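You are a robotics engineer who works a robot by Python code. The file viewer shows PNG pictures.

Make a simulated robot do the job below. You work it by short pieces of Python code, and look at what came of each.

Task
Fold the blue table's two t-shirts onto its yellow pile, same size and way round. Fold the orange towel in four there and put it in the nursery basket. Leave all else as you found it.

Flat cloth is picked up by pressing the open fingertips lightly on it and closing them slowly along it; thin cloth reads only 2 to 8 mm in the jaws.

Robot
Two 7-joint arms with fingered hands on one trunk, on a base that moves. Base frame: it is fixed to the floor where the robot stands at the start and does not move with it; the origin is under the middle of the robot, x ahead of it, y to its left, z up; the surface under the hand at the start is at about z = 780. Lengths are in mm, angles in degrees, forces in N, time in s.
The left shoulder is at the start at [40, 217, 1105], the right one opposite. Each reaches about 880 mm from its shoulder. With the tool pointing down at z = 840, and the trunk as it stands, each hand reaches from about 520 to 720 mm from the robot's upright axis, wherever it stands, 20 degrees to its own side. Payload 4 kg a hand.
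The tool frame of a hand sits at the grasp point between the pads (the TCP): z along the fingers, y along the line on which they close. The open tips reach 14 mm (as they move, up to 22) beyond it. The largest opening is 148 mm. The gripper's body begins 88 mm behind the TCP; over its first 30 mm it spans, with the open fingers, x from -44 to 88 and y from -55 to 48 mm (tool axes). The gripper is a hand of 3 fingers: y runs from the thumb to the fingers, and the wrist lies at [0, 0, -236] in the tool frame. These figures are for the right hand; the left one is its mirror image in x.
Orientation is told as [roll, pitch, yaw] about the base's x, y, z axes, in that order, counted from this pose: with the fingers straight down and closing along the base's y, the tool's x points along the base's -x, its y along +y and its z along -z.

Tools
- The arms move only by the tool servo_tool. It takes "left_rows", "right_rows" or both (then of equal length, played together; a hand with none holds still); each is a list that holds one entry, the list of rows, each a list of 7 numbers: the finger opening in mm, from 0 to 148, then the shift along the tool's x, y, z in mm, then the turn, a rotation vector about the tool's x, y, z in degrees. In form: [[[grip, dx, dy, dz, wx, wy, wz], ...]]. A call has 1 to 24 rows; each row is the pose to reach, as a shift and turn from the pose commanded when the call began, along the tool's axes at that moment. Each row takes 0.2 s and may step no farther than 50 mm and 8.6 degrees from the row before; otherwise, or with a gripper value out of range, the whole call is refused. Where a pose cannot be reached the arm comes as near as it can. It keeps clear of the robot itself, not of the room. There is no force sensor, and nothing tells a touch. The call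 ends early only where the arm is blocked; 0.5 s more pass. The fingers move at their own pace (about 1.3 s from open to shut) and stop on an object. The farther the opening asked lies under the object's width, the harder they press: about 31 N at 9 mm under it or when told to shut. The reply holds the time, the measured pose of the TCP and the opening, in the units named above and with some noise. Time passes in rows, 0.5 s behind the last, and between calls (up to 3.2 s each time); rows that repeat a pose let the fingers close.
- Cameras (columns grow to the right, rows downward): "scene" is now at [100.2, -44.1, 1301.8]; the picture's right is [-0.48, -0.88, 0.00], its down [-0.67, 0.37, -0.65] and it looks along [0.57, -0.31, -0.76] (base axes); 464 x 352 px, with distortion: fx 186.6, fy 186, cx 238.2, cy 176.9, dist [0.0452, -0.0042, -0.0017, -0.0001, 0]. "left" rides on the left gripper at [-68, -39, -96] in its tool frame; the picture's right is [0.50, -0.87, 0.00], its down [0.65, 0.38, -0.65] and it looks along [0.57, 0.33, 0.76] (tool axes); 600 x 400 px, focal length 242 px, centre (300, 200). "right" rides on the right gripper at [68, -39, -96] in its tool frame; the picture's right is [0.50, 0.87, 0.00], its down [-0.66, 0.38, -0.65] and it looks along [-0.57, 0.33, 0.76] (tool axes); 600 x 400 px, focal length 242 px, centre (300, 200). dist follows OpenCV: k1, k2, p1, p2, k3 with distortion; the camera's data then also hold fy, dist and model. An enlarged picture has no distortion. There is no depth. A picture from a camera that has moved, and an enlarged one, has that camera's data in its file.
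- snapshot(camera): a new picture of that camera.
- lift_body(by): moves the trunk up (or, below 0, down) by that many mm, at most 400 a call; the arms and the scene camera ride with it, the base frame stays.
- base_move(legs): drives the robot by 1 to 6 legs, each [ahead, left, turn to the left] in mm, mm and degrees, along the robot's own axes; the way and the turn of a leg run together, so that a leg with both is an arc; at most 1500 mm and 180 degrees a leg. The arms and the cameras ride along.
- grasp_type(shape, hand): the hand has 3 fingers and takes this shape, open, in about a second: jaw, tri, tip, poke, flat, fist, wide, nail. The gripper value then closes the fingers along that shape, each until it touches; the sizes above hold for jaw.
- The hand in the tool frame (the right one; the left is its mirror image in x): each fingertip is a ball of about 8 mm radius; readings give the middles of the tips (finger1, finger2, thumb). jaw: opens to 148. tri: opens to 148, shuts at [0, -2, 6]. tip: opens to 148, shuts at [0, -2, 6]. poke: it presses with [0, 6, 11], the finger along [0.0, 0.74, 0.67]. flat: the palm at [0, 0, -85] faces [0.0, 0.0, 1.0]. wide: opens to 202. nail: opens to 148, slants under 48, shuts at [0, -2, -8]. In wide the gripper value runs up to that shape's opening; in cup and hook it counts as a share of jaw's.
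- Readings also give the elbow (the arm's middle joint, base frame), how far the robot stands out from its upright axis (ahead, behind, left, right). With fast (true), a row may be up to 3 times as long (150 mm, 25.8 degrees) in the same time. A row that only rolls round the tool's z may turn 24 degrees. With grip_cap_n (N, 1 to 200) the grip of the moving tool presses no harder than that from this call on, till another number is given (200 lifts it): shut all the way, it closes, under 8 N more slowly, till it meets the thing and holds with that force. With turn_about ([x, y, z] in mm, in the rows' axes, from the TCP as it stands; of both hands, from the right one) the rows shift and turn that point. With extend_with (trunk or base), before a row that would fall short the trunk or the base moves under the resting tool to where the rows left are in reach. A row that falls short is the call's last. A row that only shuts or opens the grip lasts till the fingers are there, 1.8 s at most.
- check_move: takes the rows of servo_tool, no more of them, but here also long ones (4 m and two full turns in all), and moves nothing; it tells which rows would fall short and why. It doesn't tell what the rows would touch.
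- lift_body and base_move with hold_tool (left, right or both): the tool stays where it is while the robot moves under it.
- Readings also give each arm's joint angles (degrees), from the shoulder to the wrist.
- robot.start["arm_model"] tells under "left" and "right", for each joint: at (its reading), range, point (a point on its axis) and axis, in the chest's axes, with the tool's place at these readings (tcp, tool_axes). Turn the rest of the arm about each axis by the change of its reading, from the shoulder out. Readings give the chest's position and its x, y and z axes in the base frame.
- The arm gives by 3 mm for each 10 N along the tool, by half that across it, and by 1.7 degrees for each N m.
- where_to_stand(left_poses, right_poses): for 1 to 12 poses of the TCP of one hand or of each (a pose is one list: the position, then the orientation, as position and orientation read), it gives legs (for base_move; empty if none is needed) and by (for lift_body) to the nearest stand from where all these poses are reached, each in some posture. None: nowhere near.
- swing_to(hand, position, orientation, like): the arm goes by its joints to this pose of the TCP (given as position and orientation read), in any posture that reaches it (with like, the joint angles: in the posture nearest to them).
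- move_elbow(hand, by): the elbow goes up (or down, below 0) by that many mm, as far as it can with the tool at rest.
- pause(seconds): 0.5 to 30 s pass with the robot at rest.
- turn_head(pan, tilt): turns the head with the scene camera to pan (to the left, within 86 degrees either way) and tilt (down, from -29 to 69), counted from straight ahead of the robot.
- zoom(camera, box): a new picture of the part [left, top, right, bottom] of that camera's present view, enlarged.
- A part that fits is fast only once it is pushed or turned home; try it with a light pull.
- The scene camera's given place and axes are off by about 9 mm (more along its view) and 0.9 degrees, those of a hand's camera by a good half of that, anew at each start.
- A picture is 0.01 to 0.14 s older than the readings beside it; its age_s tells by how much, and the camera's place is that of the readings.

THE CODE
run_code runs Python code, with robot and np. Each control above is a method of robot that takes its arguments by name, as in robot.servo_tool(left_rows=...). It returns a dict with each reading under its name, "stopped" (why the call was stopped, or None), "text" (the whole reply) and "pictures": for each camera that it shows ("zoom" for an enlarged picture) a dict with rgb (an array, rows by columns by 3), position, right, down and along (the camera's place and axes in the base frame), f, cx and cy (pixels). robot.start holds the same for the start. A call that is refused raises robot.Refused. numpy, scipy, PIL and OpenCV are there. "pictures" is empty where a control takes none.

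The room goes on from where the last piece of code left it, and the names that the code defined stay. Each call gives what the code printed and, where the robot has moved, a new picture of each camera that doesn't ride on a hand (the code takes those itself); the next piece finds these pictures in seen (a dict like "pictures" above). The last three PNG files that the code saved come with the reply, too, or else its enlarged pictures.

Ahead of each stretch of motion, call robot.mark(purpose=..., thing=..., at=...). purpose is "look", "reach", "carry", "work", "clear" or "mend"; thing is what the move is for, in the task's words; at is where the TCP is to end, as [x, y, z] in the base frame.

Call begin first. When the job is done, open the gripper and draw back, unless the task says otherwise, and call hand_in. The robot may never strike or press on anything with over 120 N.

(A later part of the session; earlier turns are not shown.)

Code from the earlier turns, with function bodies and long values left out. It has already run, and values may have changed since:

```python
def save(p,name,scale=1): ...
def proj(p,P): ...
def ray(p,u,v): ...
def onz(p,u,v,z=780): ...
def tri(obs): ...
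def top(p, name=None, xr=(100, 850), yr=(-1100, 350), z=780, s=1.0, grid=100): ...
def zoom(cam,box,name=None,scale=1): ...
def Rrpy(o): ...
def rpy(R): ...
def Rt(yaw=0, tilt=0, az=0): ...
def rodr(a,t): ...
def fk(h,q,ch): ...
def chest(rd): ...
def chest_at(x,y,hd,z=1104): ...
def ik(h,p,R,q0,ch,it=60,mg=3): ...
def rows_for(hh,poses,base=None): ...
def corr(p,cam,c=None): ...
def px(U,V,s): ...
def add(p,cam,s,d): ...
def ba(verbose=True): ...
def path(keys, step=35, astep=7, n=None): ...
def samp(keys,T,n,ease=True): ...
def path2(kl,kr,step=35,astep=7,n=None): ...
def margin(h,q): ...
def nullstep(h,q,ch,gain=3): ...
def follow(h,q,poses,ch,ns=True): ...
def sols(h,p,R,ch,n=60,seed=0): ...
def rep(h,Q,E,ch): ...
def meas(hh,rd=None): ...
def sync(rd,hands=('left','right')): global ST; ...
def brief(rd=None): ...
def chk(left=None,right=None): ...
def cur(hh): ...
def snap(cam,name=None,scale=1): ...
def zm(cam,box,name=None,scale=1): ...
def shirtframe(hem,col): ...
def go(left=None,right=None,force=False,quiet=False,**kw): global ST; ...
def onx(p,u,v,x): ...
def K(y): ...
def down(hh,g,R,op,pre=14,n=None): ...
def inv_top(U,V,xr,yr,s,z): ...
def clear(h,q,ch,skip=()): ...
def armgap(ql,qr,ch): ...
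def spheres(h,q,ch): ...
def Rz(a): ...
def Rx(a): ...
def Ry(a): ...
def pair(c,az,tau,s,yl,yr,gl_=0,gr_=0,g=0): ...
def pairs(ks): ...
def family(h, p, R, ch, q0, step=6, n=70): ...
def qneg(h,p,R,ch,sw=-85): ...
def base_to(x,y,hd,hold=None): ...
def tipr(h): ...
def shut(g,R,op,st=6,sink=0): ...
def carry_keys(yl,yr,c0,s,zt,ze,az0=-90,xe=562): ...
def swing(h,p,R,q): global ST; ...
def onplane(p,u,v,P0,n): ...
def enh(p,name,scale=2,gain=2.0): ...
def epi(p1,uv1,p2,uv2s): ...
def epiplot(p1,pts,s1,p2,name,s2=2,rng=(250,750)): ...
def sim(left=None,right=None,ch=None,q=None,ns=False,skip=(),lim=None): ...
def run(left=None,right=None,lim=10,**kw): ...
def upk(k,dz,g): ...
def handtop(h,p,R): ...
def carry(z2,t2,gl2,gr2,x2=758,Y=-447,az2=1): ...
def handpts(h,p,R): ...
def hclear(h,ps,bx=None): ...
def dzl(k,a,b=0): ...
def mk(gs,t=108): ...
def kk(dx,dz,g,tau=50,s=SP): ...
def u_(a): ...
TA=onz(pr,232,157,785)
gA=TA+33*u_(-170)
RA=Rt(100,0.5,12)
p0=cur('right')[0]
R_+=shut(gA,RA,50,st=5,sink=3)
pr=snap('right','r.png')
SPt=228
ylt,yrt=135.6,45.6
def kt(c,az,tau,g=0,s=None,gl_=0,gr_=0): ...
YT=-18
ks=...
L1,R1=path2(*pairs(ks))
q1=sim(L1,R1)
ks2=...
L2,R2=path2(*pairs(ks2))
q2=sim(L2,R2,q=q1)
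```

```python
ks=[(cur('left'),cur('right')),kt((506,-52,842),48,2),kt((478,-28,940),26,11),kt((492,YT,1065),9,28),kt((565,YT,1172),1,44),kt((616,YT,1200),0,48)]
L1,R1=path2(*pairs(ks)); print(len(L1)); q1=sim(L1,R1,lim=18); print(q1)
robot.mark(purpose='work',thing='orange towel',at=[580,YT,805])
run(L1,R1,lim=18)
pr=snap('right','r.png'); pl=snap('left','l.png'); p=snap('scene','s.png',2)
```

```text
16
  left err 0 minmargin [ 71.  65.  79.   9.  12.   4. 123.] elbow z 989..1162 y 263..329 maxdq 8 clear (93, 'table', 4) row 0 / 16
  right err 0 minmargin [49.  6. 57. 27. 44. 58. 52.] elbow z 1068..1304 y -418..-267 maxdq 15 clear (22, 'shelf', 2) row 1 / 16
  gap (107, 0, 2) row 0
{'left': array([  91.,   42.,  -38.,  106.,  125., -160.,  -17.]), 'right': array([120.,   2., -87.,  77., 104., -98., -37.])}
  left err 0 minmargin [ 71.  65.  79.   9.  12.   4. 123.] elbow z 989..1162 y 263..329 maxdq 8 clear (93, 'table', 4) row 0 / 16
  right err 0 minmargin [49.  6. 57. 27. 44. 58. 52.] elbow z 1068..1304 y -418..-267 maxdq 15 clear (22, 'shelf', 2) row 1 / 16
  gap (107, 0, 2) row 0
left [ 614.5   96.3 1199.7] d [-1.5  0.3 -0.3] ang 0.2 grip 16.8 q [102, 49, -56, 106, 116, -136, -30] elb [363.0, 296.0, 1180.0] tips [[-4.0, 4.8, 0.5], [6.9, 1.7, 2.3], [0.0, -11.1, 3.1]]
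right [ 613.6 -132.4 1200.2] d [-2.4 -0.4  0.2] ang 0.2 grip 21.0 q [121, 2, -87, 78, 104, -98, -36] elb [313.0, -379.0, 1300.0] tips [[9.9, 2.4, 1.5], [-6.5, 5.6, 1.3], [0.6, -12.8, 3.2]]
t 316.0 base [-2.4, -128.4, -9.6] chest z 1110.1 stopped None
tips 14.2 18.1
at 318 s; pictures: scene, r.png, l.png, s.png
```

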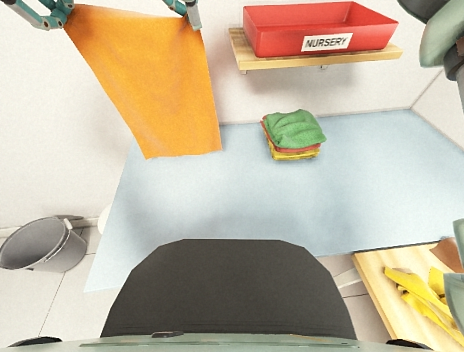

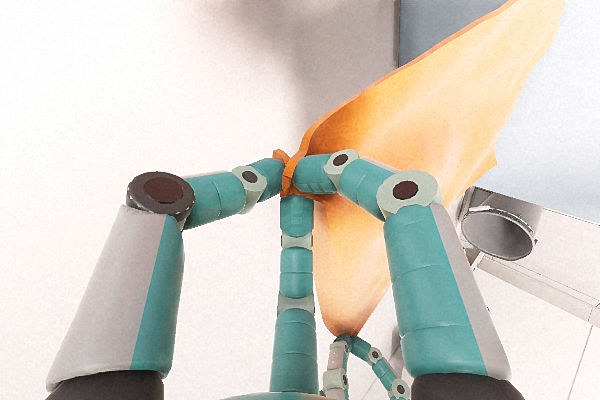

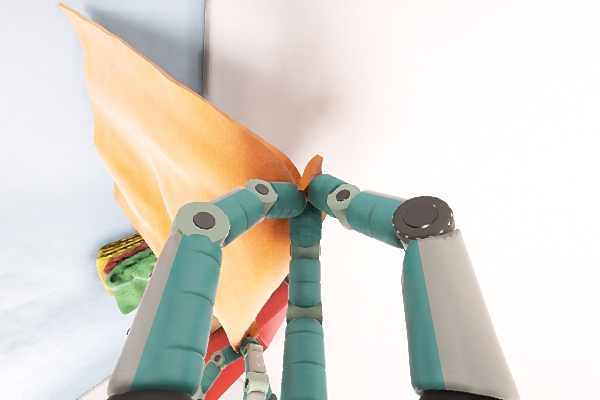

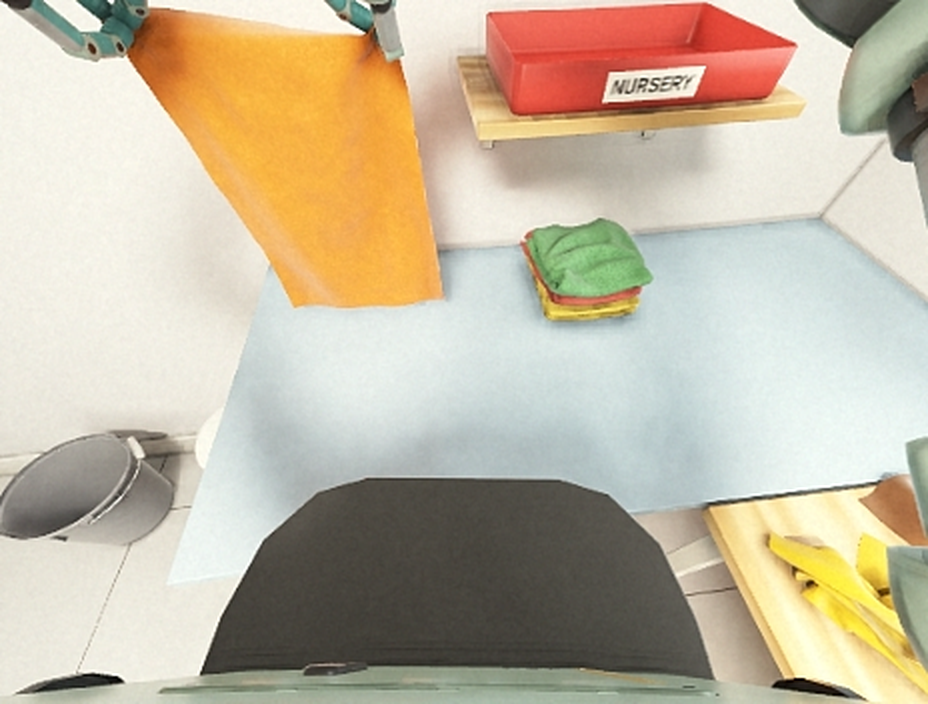

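```python
print('left bottom',tri([(p,293/2,307/2),(pl,58,4)]), tri([(p,293/2,307/2),(pr,497,164)]))
print('right bottom',tri([(p,443/2,297/2),(pl,114,192)]))
```

```text
left bottom (array([619.5,  88.6, 824.3]), array([5.3, 5.3])) (array([605.8,  76.5, 840.8]), array([0.5, 0.5]))
right bottom (array([ 615.6, -179.3,  825.7]), array([4.9, 4.9]))
at 318 s; pictures: none, as the robot has not moved
```

```python
pr=snap('right','r.png'); pl=snap('left','l.png'); z1=zm('scene',[50,0,250,180],'a.png',2)
```

```text
at 319 s; pictures: r.png, l.png, a.png
```

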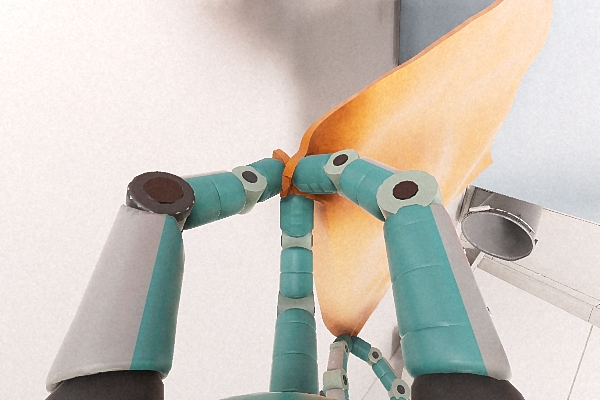

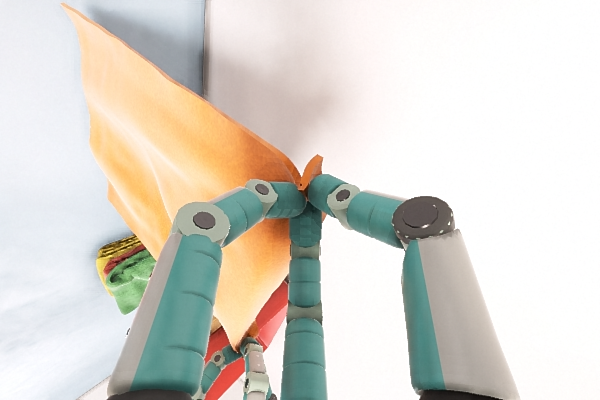

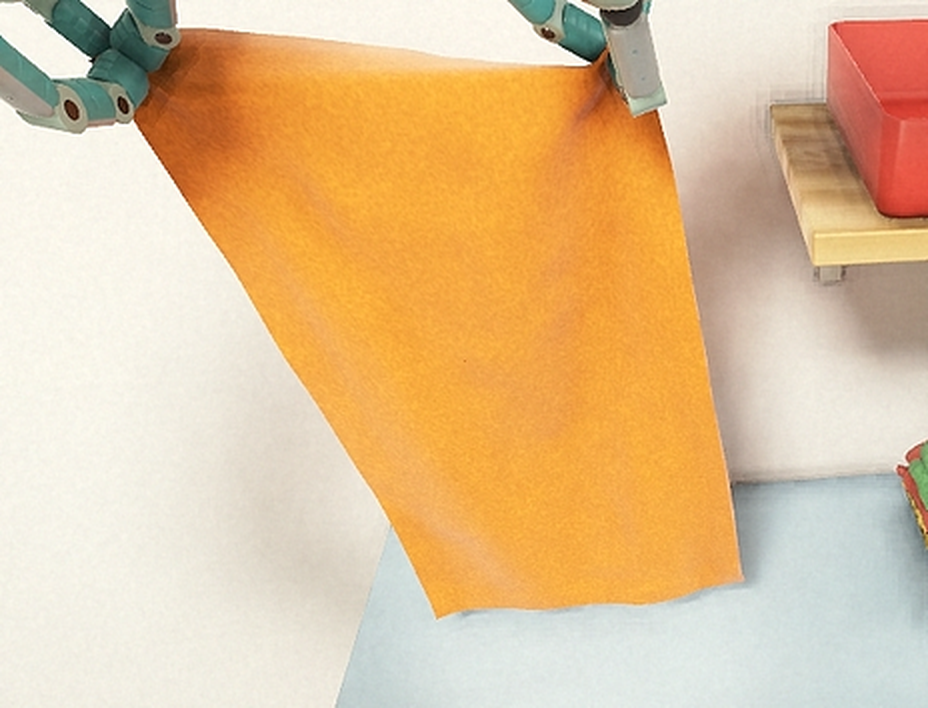

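```python
print('left bottom',tri([(z1,438/2,618/2),(pl,61,3)]), tri([(z1,438/2,618/2),(pr,492,161)]), tri([(pl,61,3),(pr,492,161)]))
print('right bottom',tri([(z1,745/2,580/2),(pl,107,197)]))
for x in (595,605,615): print(x,[onx(z1,u/2,v/2,x).round() for u,v in ((438,618),(745,580),(134,120),(660,112),(180,28),(600,64))])
```

```text
left bottom (array([621.9,  91.7, 807.5]), array([0.8, 0.8])) (array([619.4,  92.1, 810.1]), array([1.1, 1.1])) (array([620.3,  92. , 812.3]), array([1.1, 1.1]))
right bottom (array([ 603.4, -181.2,  833.8]), array([2.8, 2.8]))
595 [array([595.,  80., 832.]), array([ 595., -179.,  839.]), array([ 595.,   95., 1177.]), array([ 595., -154., 1172.]), array([ 595.,   55., 1210.]), array([ 595., -128., 1193.])]
605 [array([605.,  84., 823.]), array([ 605., -180.,  829.]), array([ 605.,  100., 1175.]), array([ 605., -154., 1170.]), array([ 605.,   59., 1209.]), array([ 605., -127., 1190.])]
615 [array([615.,  89., 813.]), array([ 615., -180.,  820.]), array([ 615.,  105., 1173.]), array([ 615., -155., 1167.]), array([ 615.,   63., 1207.]), array([ 615., -127., 1188.])]
at 319 s; pictures: none, as the robot has not moved
```

```python
def kf(x,z,tau,dxr,dzr,y=YT,g=0,s=None):
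    k=kt((x,y,z),0,tau,g=g,s=s); return (k[0],(k[1][0]+[dxr,0,dzr],k[1][1],g))
ks2=[(cur('left'),cur('right')),kf(607,1174,46,4,-17),kf(580,1140,42,4,-17),kf(508,1066,28,3,-17),kf(440,992,13,0,-17),kf(462,950,7,-5,-15),kf(535,885,2,-12,-9)]
L2,R2=path2(*pairs(ks2),step=24); print(len(L2))
run(L2,R2,lim=18)
pr=snap('right','r.png'); pl=snap('left','l.png'); z1=zm('scene',[95,110,275,250],'a.png',2)
```

```text
21
  left err 0 minmargin [ 69.  72.  74.  13.  23.  29. 140.] elbow z 1064..1174 y 297..355 maxdq 5 clear (167, 'table', 4) row 20 / 21
  right err 0 minmargin [ 51.  22.  49.  39.  38.  64. 131.] elbow z 1139..1291 y -406..-367 maxdq 6 clear (54, 'shelf', 2) row 20 / 21
  gap (124, 0, 0) row 0
left [534.4  95.9 884.1] d [-0.6 -0.1 -0.9] ang 0.3 grip 16.4 q [77, 53, -69, 104, 128, -126, -32] elb [355.0, 312.0, 1067.0] tips [[-1.8, 5.5, 0.2], [6.9, 1.7, 2.3], [0.0, -11.1, 3.1]]
right [ 521.6 -132.   875.3] d [-1.4  0.  -0.7] ang 0.2 grip 20.6 q [96, -1, -98, 75, 126, -98, -40] elb [366.0, -373.0, 1143.0] tips [[9.9, 2.4, 2.6], [-6.5, 5.6, 1.3], [0.3, -11.7, 1.7]]
t 323.5 base [-2.3, -128.4, -9.6] chest z 1111.1 stopped None
tips 13.7 17.5
at 324 s; pictures: scene, r.png, l.png, a.png
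```

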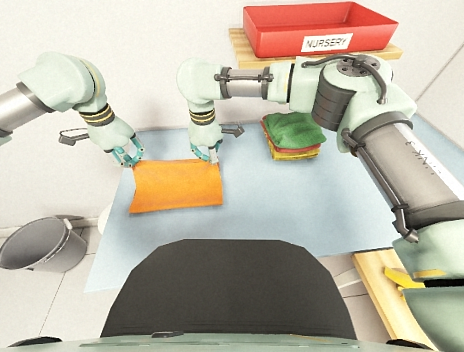

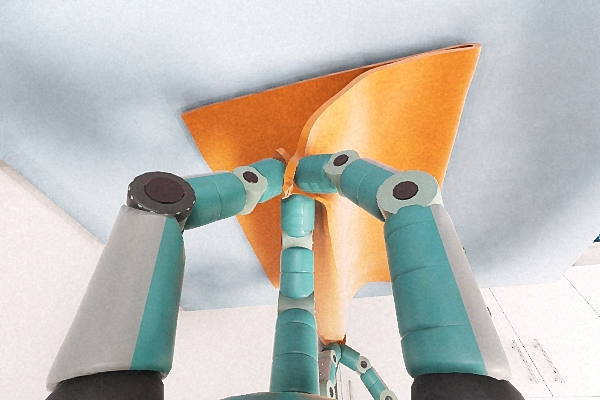

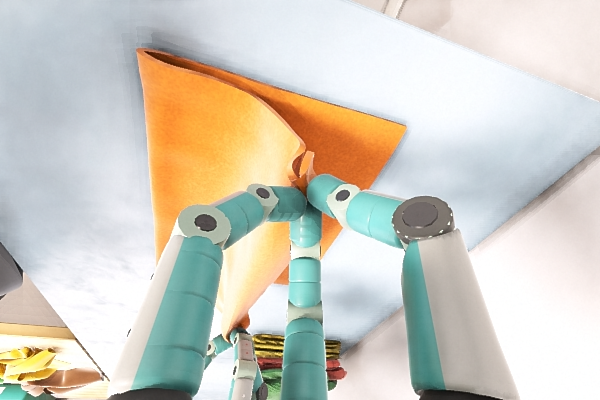

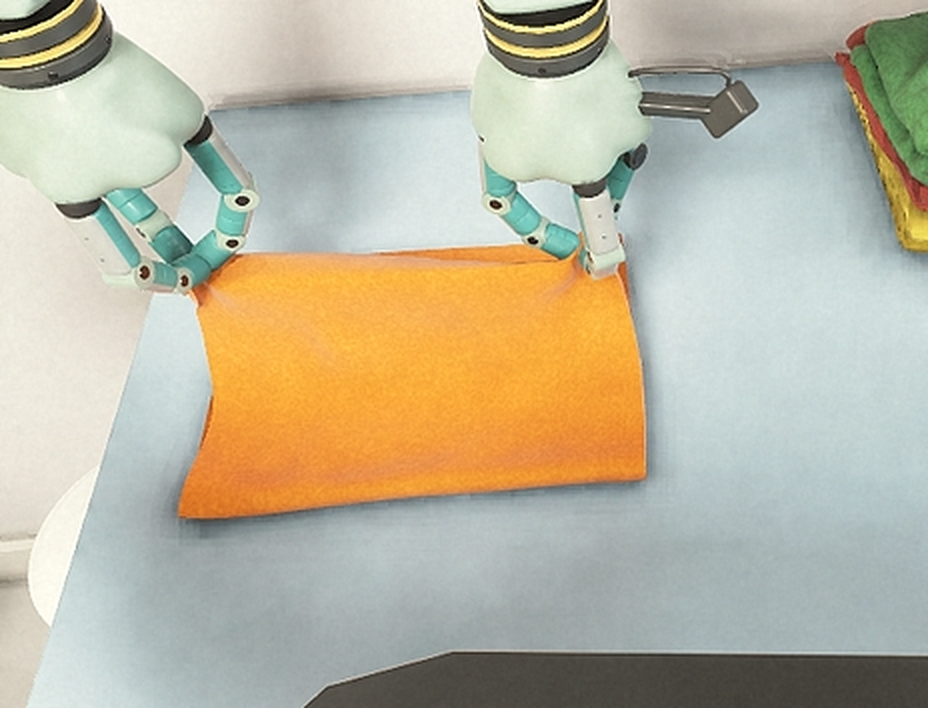

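```python
cL=onz(pl,406,127,785); cR=onz(pr,181,115,785); print(cL.round(1),cR.round(1),np.linalg.norm(cL-cR))
print('left side',[onz(pl,u,v,785).round() for u,v in ((300,97),(200,66))],'fold',onz(pl,137,49,789).round())
print('right side',[onz(pr,u,v,785).round() for u,v in ((280,89),(400,61))],'fold',onz(pr,480,44,789).round())
print('scene fold',onz(z1,180/2,517/2,789).round(),onz(z1,645/2,479/2,789).round(),'far edge',[onz(z1,u/2,v/2,785).round() for u,v in ((400,252),(520,245),(623,234))])
a=zm('left',[250,120,370,240],'l.png',1.5); b=zm('right',[240,115,360,235],'r.png',1.5)
```

```text
[624.8 116.4 785. ] [ 612.1 -157.2  785. ] 273.8620909880834
left side [array([532., 117., 785.]), array([459., 119., 785.])] fold [421. 119. 789.]
right side [array([ 530., -157.,  785.]), array([ 447., -154.,  785.])] fold [ 400. -152.  789.]
scene fold [417. 120. 789.] [ 400. -154.  789.] far edge [array([619.,   3., 785.]), array([613., -84., 785.]), array([ 613., -160.,  785.])]
at 324 s; pictures: l.png, r.png
```

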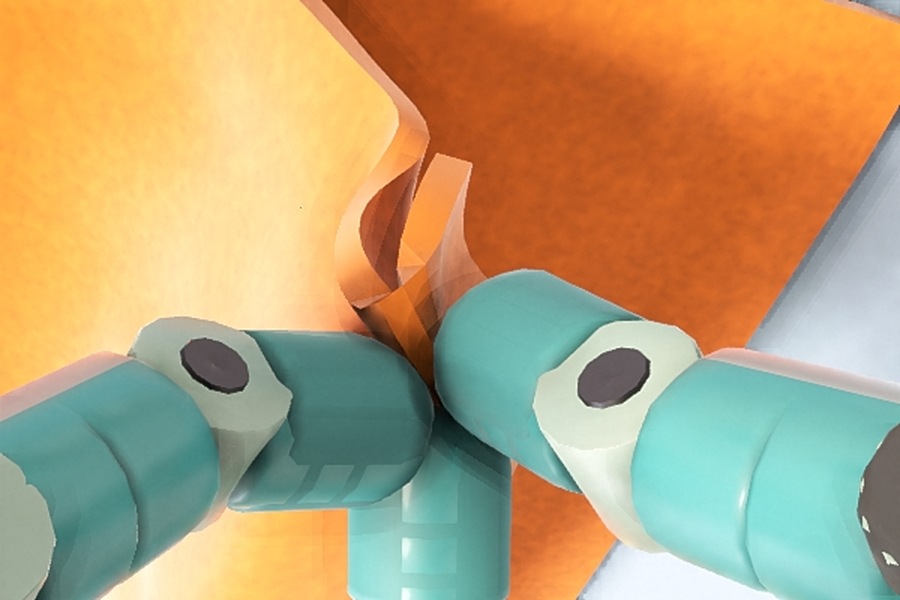

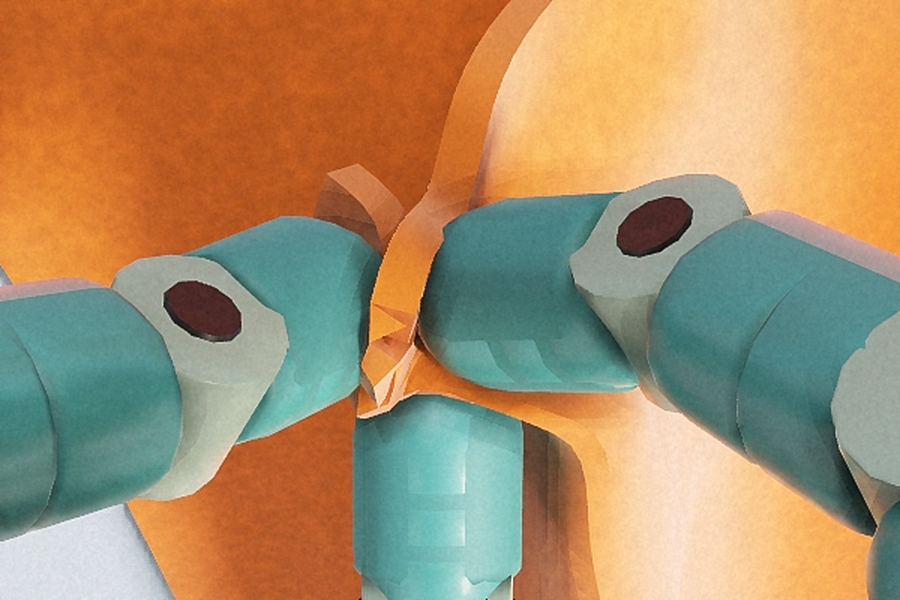

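```python
eL=np.array([607,97,804.]); eR=np.array([581,-132,804.]); RL=Rt(ylt-3); RR=Rt(yrt-3)
kl=[cur('left'),(np.array([590,96.5,840.]),RL,0),(eL+[1,0,12],RL,0),(eL,RL,0)]
kr=[cur('right'),(np.array([567,-132,838.]),RR,0),(eR+[1,0,12],RR,0),(eR,RR,0)]
L,R_=path2(kl,kr,step=18)
for dz,g in ((0,14),(0,28),(0.5,41),(2,50),(6,52),(18,52),(36,52),(48,52)):
    L.append((eL+[0,0,dz],RL,g)); R_.append((eR+[0,0,dz],RR,g))
run(L,R_,lim=15)
pr=snap('right','r.png'); pl=snap('left','l.png'); z1=zm('scene',[95,110,275,250],'a.png',2)
```

```text
left err 0 minmargin [ 94.  65.  79.  43.  38.  37. 118.] elbow z 1009..1060 y 259..307 maxdq 5 clear (86, 'table', 4) row 6 / 15
  right err 0 minmargin [ 76.  12.  49.  42.  37.  61. 115.] elbow z 1079..1136 y -363..-306 maxdq 6 clear (22, 'shelf', 2) row 14 / 15
  gap (125, 0, 0) row 0
left [607.1  98.  851. ] d [ 0.1  1.  -1. ] ang 0.3 grip 51.9 q [73, 43, -64, 82, 120, -127, -48] elb [384.0, 263.0, 1040.0] tips [[-30.2, 17.1, 5.8], [29.9, 16.7, 6.5], [-0.2, -33.5, 6.0]]
right [ 580.3 -133.1  850.9] d [-0.7 -1.1 -1.1] ang 0.2 grip 52.1 q [90, -9, -95, 48, 126, -103, -52] elb [367.0, -319.0, 1107.0] tips [[29.3, 17.1, 5.2], [-30.6, 16.7, 5.9], [0.3, -33.8, 6.4]]
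t 328.1 base [-2.3, -128.4, -9.6] chest z 1109.5 stopped None
tips 59.2 59.2
at 328 s; pictures: scene, r.png, l.png, a.png
```

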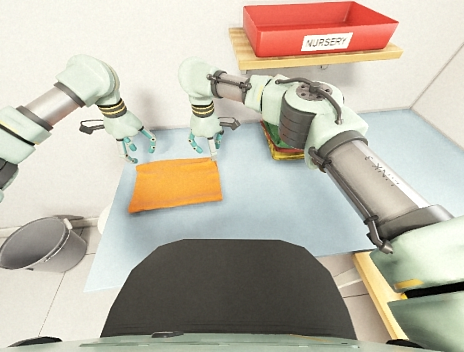

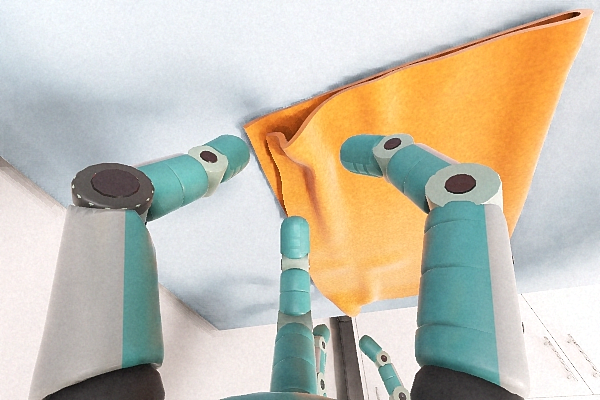

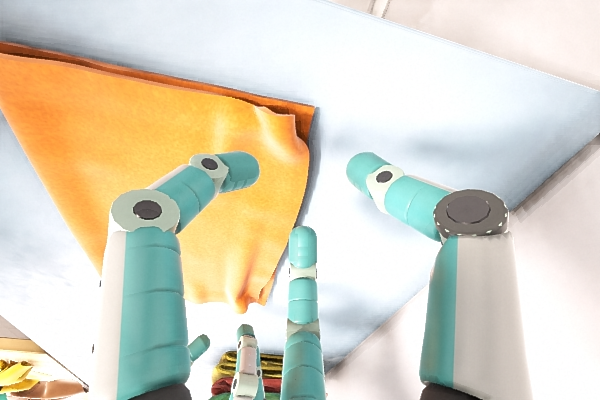

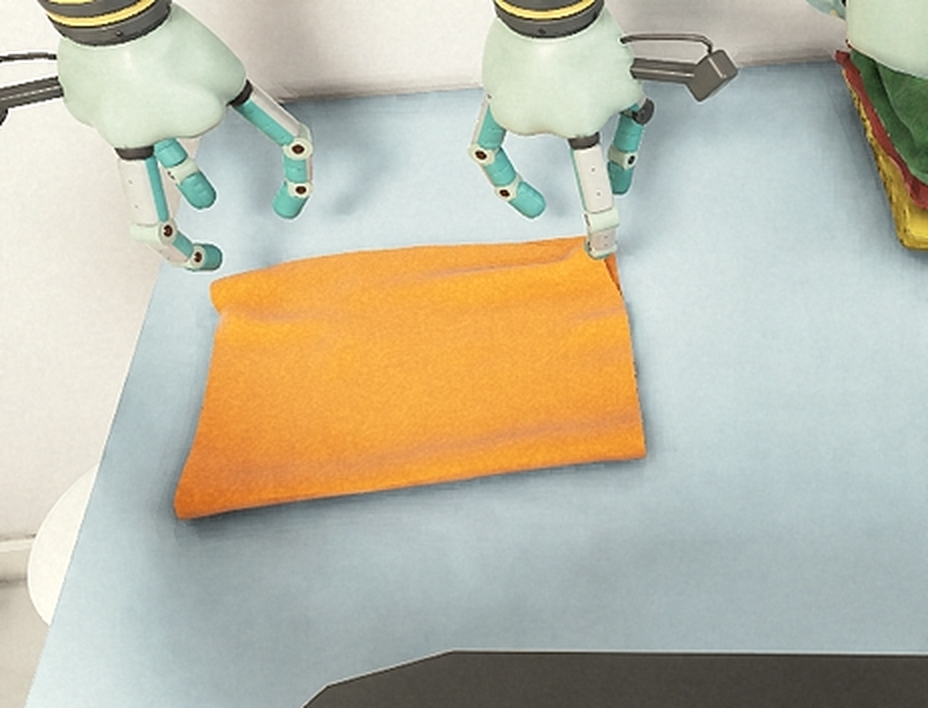

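```python
a=zm('left',[210,65,350,200],'l.png',1.5); b=zm('right',[225,80,365,220],'r.png',1.5)
z1=zm('scene',[120,140,235,225])
top(z1,'b.png',xr=(380,670),yr=(-190,150),z=790,s=2.7,grid=50)
print('R bottom corner',onz(pr,245,128,785).round(),'fold',onz(pr,592,10,789).round())
print('L bottom corner',onz(pl,315,108,785).round())
```

```text
R bottom corner [ 613. -148.  785.] fold [ 414. -153.  789.]
L bottom corner [611. 125. 785.]
at 328 s; pictures: l.png, r.png, b.png
```

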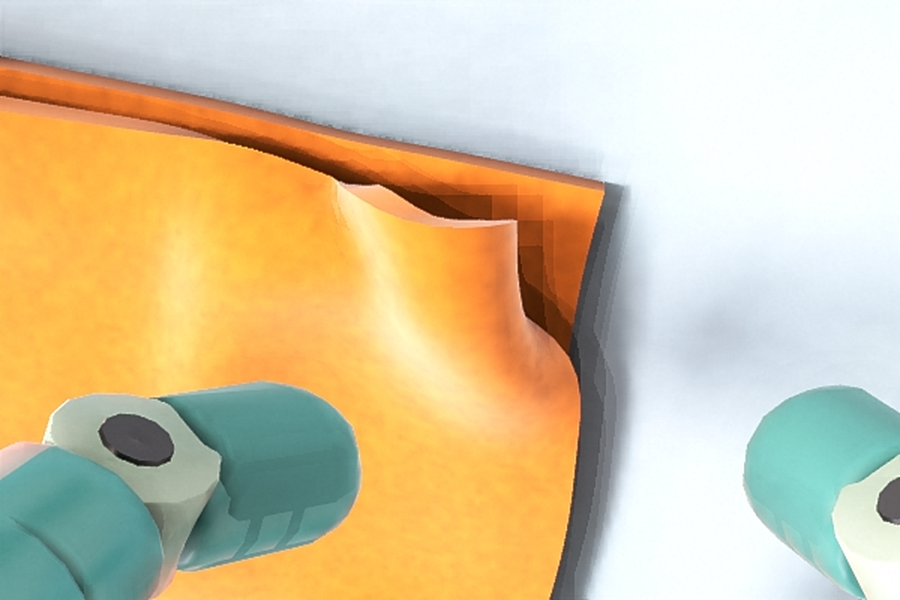

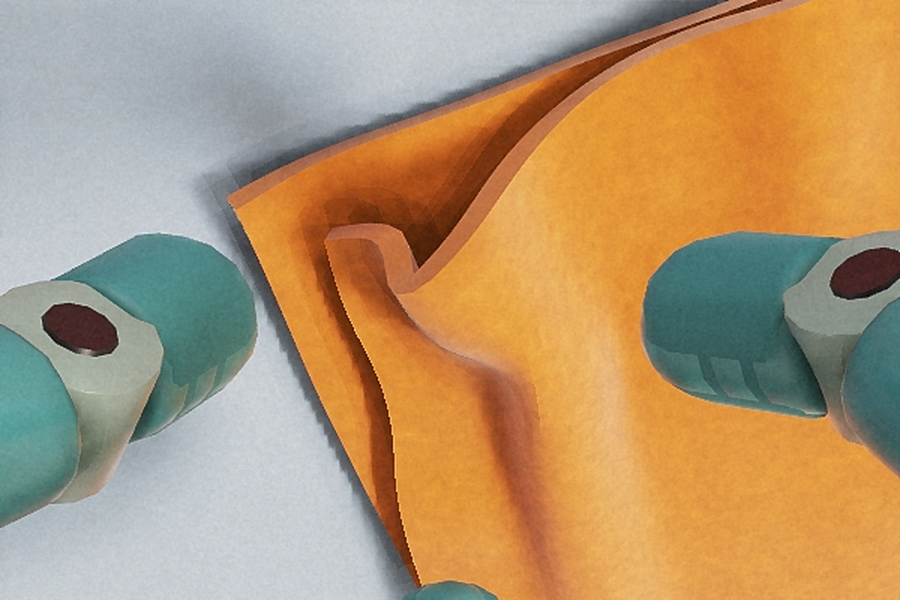

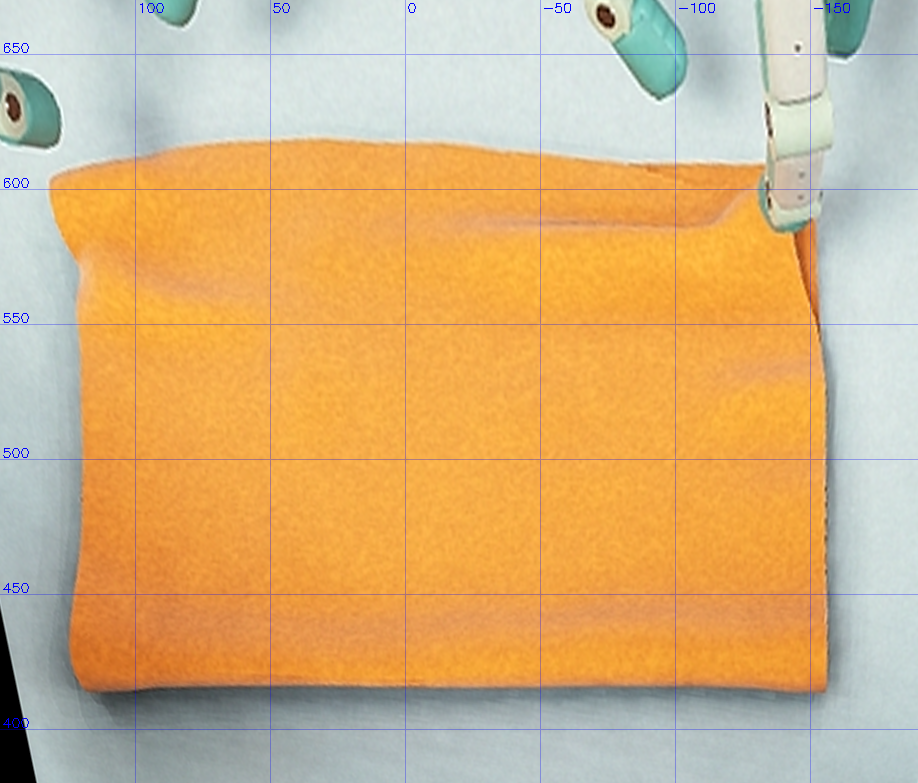

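```python
gR=np.array([613,-149,0.])+35*u_(137)+[0,0,796]; RR2=Rt(47,5,130)
gL=np.array([414,-154,0.])+33*u_(45)+[0,0,798]; RL2=Rt(195,3,-50)
print(gL,gR)
kl=[cur('left'),(np.array([535,40,868.]),Rt(160,2,-50),50),(np.array([452,-90,855.]),Rt(190,3,-50),50),(gL+[0,0,30],RL2,50)]
c=cur('right')
kr=[c,(c[0]*0.7+0.3*(gR+[0,0,45]),Rt(44,1.5,130),51),(gR+[0,0,36],Rt(46,4,130),50),(gR+[0,0,30],RR2,50)]
L,R_=path2(kl,kr); print(len(L)); q1=sim(L,R_); print(q1); print(chk(L,R_)); print(sim(L,R_,ns=True))
Ld=[(gL,RL2,50)]*2; Rd_=[(gR,RR2,50)]*2
q2=sim(Ld,Rd_,q=q1); print(q2); print(chk(L+Ld,R_+Rd_))
```

```text
[ 437.33452378 -130.66547622  798.        ] [ 587.40262044 -125.1300574   796.        ]
11
  left err 0 minmargin [ 86.  49.  59.  30.  40.  37. 116.] elbow z 1042..1076 y 158..280 maxdq 12 clear (110, 'table', 4) row 10 / 11
  right err 0 minmargin [ 80.   9.  52.  32.  38.  60. 105.] elbow z 1083..1105 y -311..-287 maxdq 2 clear (18, 'shelf', 2) row 5 / 11
  gap (7, 0, 9) row 10
{'left': array([  82.,   26.,  -88.,  113.,  115., -109.,   56.]), 'right': array([  86.,  -14.,  -92.,   34.,  126., -104.,  -67.])}
every row is in reach
  left err 0 minmargin [ 79.  49.  53.  30.  40.  39. 118.] elbow z 1046..1112 y 158..283 maxdq 12 clear (110, 'table', 4) row 10 / 11
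  right err 0 minmargin [ 81.   9.  54.  32.  39.  53. 107.] elbow z 1071..1102 y -311..-286 maxdq 2 clear (20, 'shelf', 2) row 2 / 11
  gap (6, 0, 9) row 10
{'left': array([  85.,   26.,  -93.,  113.,  114., -103.,   54.]), 'right': array([  83.,  -14.,  -82.,   34.,  118., -109.,  -65.])}
  left err 0 minmargin [ 93.  49.  59.  32.  54.  56. 117.] elbow z 1035..1035 y 158..158 maxdq 0 clear (80, 'table', 4) row 0 / 2
  right err 0 minmargin [ 87.   8.  54.  29.  41.  63. 102.] elbow z 1065..1065 y -279..-279 maxdq 0 clear (37, 'shelf', 2) row 0 / 2
  gap (4, 0, 9) row 0
{'left': array([  77.,   26.,  -88.,  112.,  110., -108.,   55.]), 'right': array([  83.,  -15.,  -93.,   31.,  123., -101.,  -70.])}
every row is in reach
at 328 s; pictures: scene
```

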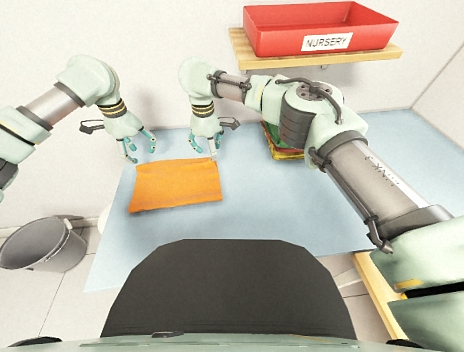

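```python
gL=np.array([435,-128,798.]); RL2=Rt(195,4.5,-45)
kl=[cur('left'),(np.array([530,45,868.]),Rt(160,3,-45),50),(np.array([445,-88,855.]),Rt(190,4.5,-45),50),(gL+[0,0,30],RL2,50)]
L,R_=path2(kl,kr)
robot.mark(purpose='reach',thing='orange towel',at=gL.round().tolist())
run(L,R_,lim=12)
pr=snap('right','r.png'); pl=snap('left','l.png'); p=snap('scene','s.png',2)
```

```text
left err 0 minmargin [ 87.  50.  60.  26.  40.  37. 115.] elbow z 1041..1073 y 164..288 maxdq 13 clear (110, 'table', 4) row 10 / 11
  right err 0 minmargin [ 80.   9.  52.  32.  38.  60. 105.] elbow z 1083..1105 y -311..-287 maxdq 2 clear (18, 'shelf', 2) row 5 / 11
  gap (17, 0, 9) row 10
left [ 434.6 -128.1  827.6] d [-0.4 -0.1 -0.4] ang 0.1 grip 50.4 q [81, 27, -87, 116, 113, -110, 58] elb [427.0, 163.0, 1057.0] tips [[-29.1, 16.8, 5.7], [29.3, 16.8, 5.8], [-0.1, -33.2, 6.3]]
right [ 587.1 -125.6  825.1] d [-0.3 -0.5 -0.9] ang 0.1 grip 50.8 q [86, -13, -92, 36, 126, -104, -65] elb [364.0, -296.0, 1083.0] tips [[28.6, 16.7, 5.5], [-28.7, 17.3, 6.0], [0.2, -32.8, 6.1]]
t 330.8 base [-2.3, -128.4, -9.6] chest z 1109.9 stopped None
tips 58.1 57.4
at 331 s; pictures: scene, r.png, l.png, s.png
```

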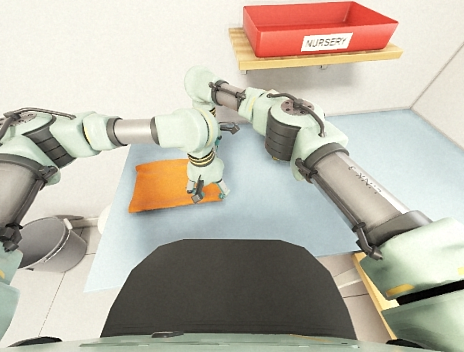

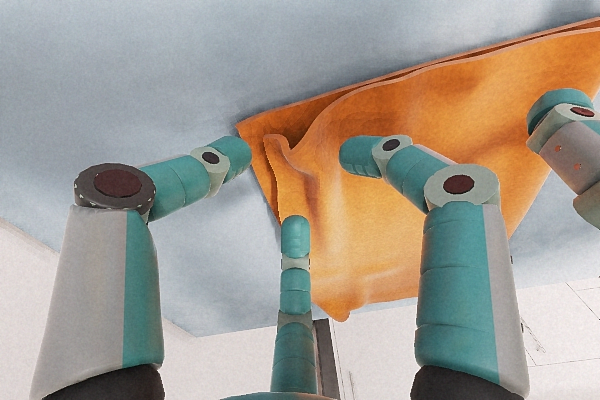

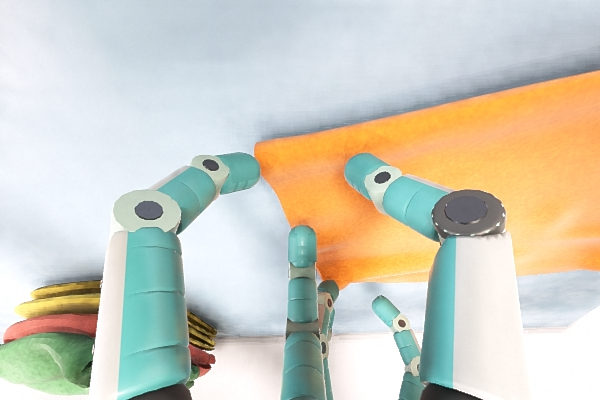

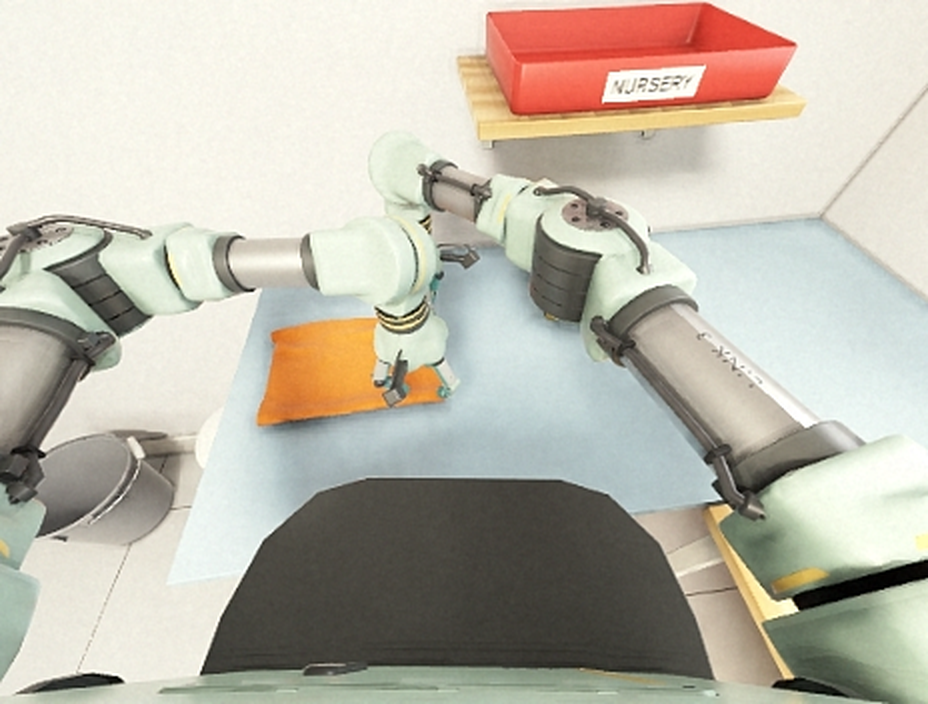

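```python
cR=onz(pr,236,126,785); cL=onz(pl,256,145,788); print(cR.round(1),cL.round(1))
gR=cR+36*u_(137); gR[2]=796; gL=cL+[21,26,0]; gL[2]=797; print(gL,gR)
L=down('left',gL,RL2,50,n=2)+shut(gL,RL2,50,st=5,sink=4)
R_=down('right',gR,RR2,50,n=2)+shut(gR,RR2,50,st=5,sink=4)
run(L,R_)
a=zm('left',[230,110,380,250],'l.png',1.5); b=zm('right',[220,110,380,250],'r.png',1.5)
```

```text
[ 613.4 -148.5  785. ] [ 418.9 -152.8  788. ]
[ 439.86335339 -126.79866799  797.        ] [ 587.08402612 -123.91739264  796.        ]
  left err 0 minmargin [ 91.  50.  60.  30.  52.  55. 115.] elbow z 1025..1047 y 165..165 maxdq 1 clear (75, 'table', 4) row 12 / 16
  right err 0 minmargin [ 85.   8.  54.  28.  39.  61. 101.] elbow z 1062..1077 y -284..-276 maxdq 1 clear (25, 'shelf', 2) row 0 / 16
  gap (10, 0, 9) row 5
left [ 441.1 -127.2  795.7] d [ 1.2 -0.4  2.7] ang 0.4 grip 20.6 q [76, 27, -87, 114, 108, -108, 55] elb [422.0, 165.0, 1031.0] tips [[-7.8, 4.5, 2.2], [8.2, 3.3, 1.9], [0.0, -9.9, 0.7]]
right [ 586.9 -124.1  795.3] d [-0.2 -0.2  3.3] ang 0.2 grip 23.3 q [82, -14, -92, 33, 122, -101, -68] elb [360.0, -287.0, 1065.0] tips [[8.9, 5.8, 1.3], [-10.1, 6.0, 1.8], [0.0, -12.8, 2.9]]
t 336.2 base [-2.3, -128.4, -9.6] chest z 1110.0 stopped None
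tips 16.0 20.4
at 336 s; pictures: scene, l.png, r.png
```

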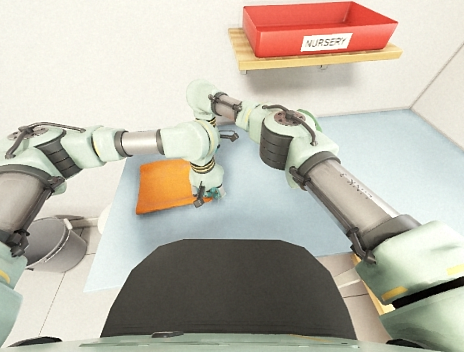

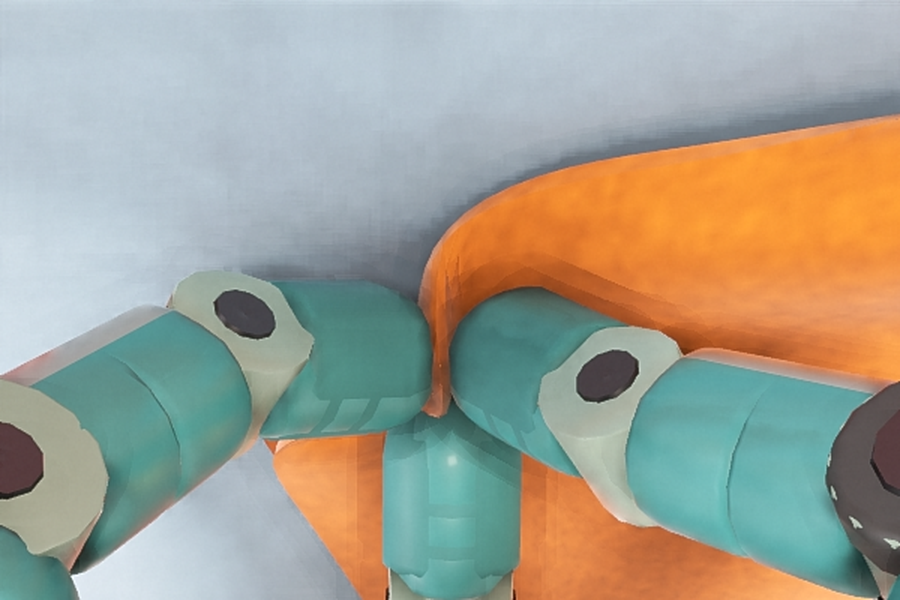

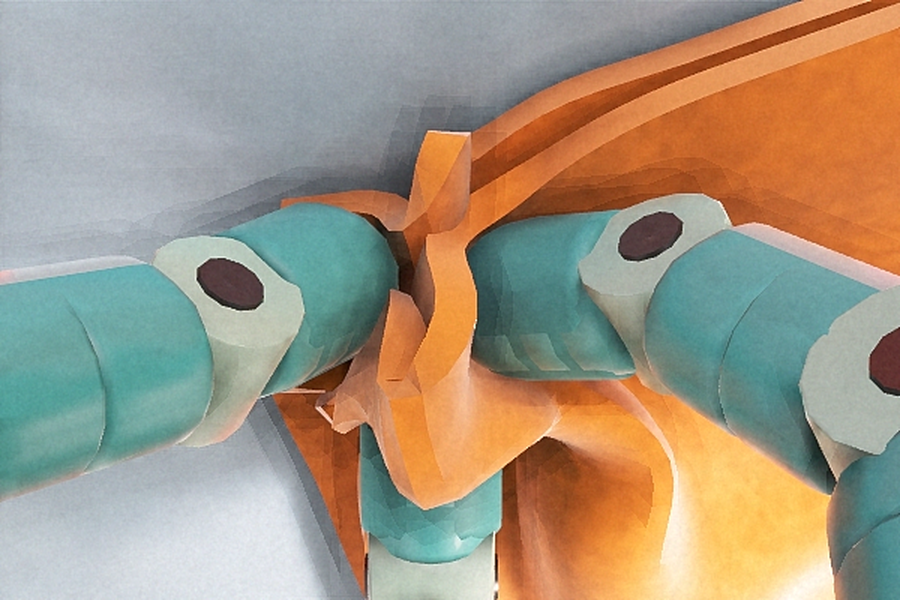

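```python
SP2=147; yl2,yr2=104,-44
def k2(c,az,tau,g=0,s=None,gl_=5,gr_=3): return pair(c,az,tau,s or SP2,yl2,yr2,gl_,gr_,g=g)
ks=[(cur('left'),cur('right')),k2((511,-121,825),88,0,gl_=4,gr_=3),k2((503,-112,862),81,0,gl_=4)]
L1,R1=path2(*pairs(ks),step=20); print(len(L1)); 
ksb=[ks[-1],k2((470,-112,930),58,3),k2((420,-122,1010),25,9),k2((385,-130,1058),3,13),k2((378,-130,1062),0,14)]
L2,R2=path2(*pairs(ksb)); q1=sim(L1,R1); print(sim(L2,R2,q=q1)); print(sim(L2,R2,q=q1,ns=True)); print(chk(*pairs(ks[1:]+ksb[1:])))
robot.mark(purpose='work',thing='orange towel',at=[405,-130,812])
run(L1,R1,lim=12)
pr=snap('right','r.png'); pl=snap('left','l.png'); b=zm('right',[200,60,420,260],'b.png',1.5)
```

```text
5
  left err 0 minmargin [ 84.  49.  58.  25.  44.  51. 116.] elbow z 1037..1086 y 162..181 maxdq 4 clear (85, 'table', 4) row 0 / 5
  right err 0 minmargin [ 80.   7.  54.  28.  35.  55. 104.] elbow z 1068..1107 y -293..-271 maxdq 6 clear (26, 'shelf', 2) row 4 / 5
  gap (1, 0, 9) row 1
  left err 0 minmargin [ 65.  53.  60.  12.   9.  31. 124.] elbow z 1095..1204 y 185..217 maxdq 5 clear (155, 'table', 4) row 0 / 13
  right err 0 minmargin [ 37.  13.  43.  25.  27.  56. 112.] elbow z 1116..1350 y -482..-312 maxdq 11 clear (19, 'shelf', 2) row 1 / 13
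  gap (41, 0, 2) row 0
{'left': array([ 105.,   35.,  -66.,  132.,  155., -133.,   -8.]), 'right': array([ 133.,   19., -104.,  119.,  137.,  -81.,   60.])}
  left err 0 minmargin [ 50.  53.  58.  12.  20.  52. 124.] elbow z 1101..1266 y 186..238 maxdq 7 clear (155, 'table', 4) row 0 / 13
  right err 0 minmargin [ 48.  13.  56.  25.  27.  53. 100.] elbow z 1113..1297 y -493..-312 maxdq 12 clear (18, 'shelf', 2) row 1 / 13
  gap (42, 0, 2) row 0
{'left': array([ 120.,   38.,  -85.,  132.,  144., -110.,  -27.]), 'right': array([122.,  21., -91., 119., 137., -98.,  72.])}
every row is in reach
  left err 0 minmargin [ 84.  49.  58.  25.  44.  51. 116.] elbow z 1037..1086 y 162..181 maxdq 4 clear (85, 'table', 4) row 0 / 5
  right err 0 minmargin [ 80.   7.  54.  28.  35.  55. 104.] elbow z 1068..1107 y -293..-271 maxdq 6 clear (26, 'shelf', 2) row 4 / 5
  gap (1, 0, 9) row 1
left [ 429.8 -100.9  861.7] d [-0.6 -0.4 -0.3] ang 0.3 grip 19.9 q [86, 30, -87, 120, 120, -114, 52] elb [426.0, 180.0, 1087.0] tips [[-7.8, 4.5, 2.2], [8.2, 3.3, 1.9], [0.0, -9.4, 0.8]]
right [ 573.9 -123.3  860.8] d [-1.7  0.2 -1.2] ang 0.3 grip 22.1 q [91, -12, -95, 44, 131, -107, -48] elb [365.0, -302.0, 1112.0] tips [[10.3, 5.2, 1.7], [-8.8, 6.4, 1.6], [0.0, -12.8, 2.9]]
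t 337.8 base [-2.3, -128.4, -9.6] chest z 1110.5 stopped None
tips 15.7 20.4
at 338 s; pictures: scene, r.png, l.png, b.png
```

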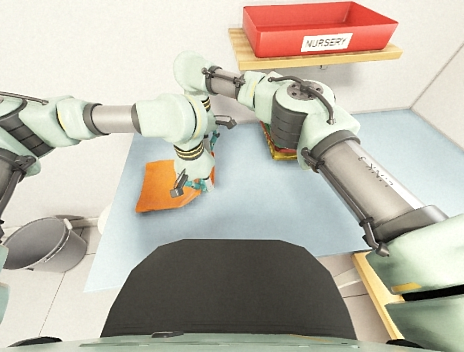

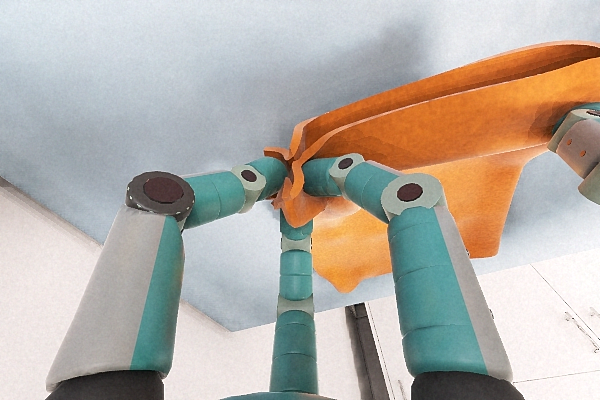

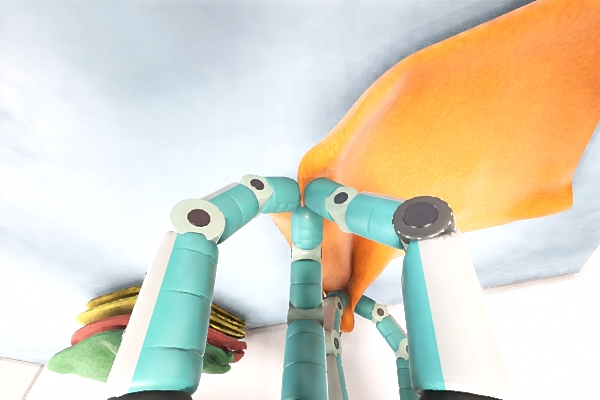

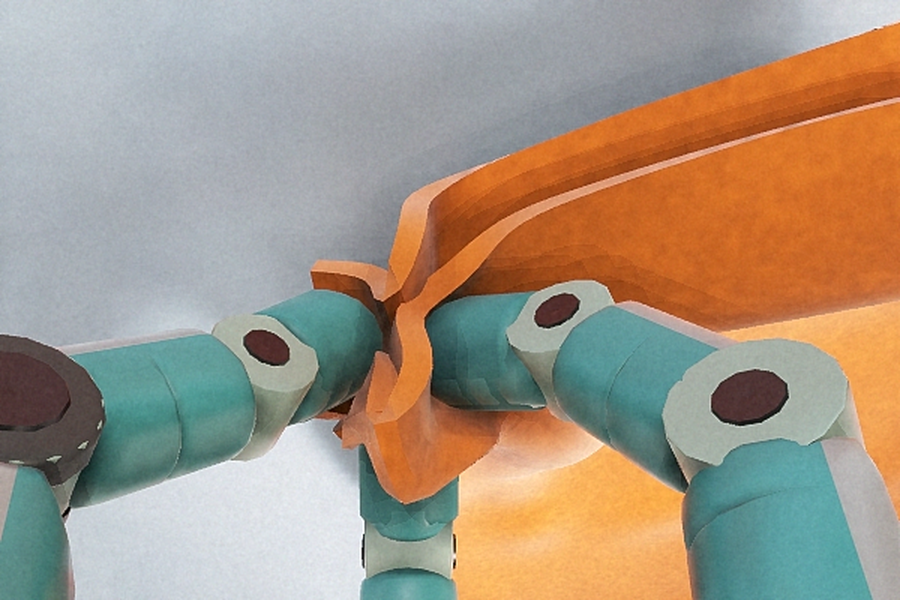

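```python
Y2=-120
ksb=[(cur('left'),cur('right')),k2((468,-108,930),58,3),k2((422,-115,1005),25,9),k2((388,Y2,1050),3,13),k2((383,Y2,1054),0,14)]
L2,R2=path2(*pairs(ksb),astep=6.5); print(len(L2))
run(L2,R2,lim=12)
pr=snap('right','r.png'); pl=snap('left','l.png'); p=snap('scene','s.png',2)
```

```text
14
  left err 0 minmargin [ 67.  53.  61.  11.   9.  30. 123.] elbow z 1092..1192 y 185..227 maxdq 5 clear (155, 'table', 4) row 0 / 14
  right err 0 minmargin [ 36.  13.  40.  26.  27.  57. 113.] elbow z 1120..1355 y -470..-311 maxdq 10 clear (20, 'shelf', 2) row 1 / 14
  gap (41, 0, 2) row 0
left [ 382.4  -46.9 1053. ] d [-0.6 -0.4 -1. ] ang 0.3 grip 19.1 q [107, 38, -70, 134, 151, -126, -14] elb [391.0, 235.0, 1212.0] tips [[-5.0, 6.5, 2.3], [10.0, -0.3, 0.7], [0.0, -9.4, 0.8]]
right [ 381.2 -194.3 1052.8] d [-1.8 -0.8 -1.2] ang 0.2 grip 20.2 q [135, 17, -107, 119, 136, -77, 60] elb [244.0, -465.0, 1359.0] tips [[12.3, 0.9, 1.1], [-4.2, 7.2, 0.3], [0.0, -12.8, 2.9]]
t 341.3 base [-2.2, -128.4, -9.6] chest z 1110.5 stopped None
tips 15.6 18.9
at 343 s; pictures: scene, r.png, l.png, s.png
```

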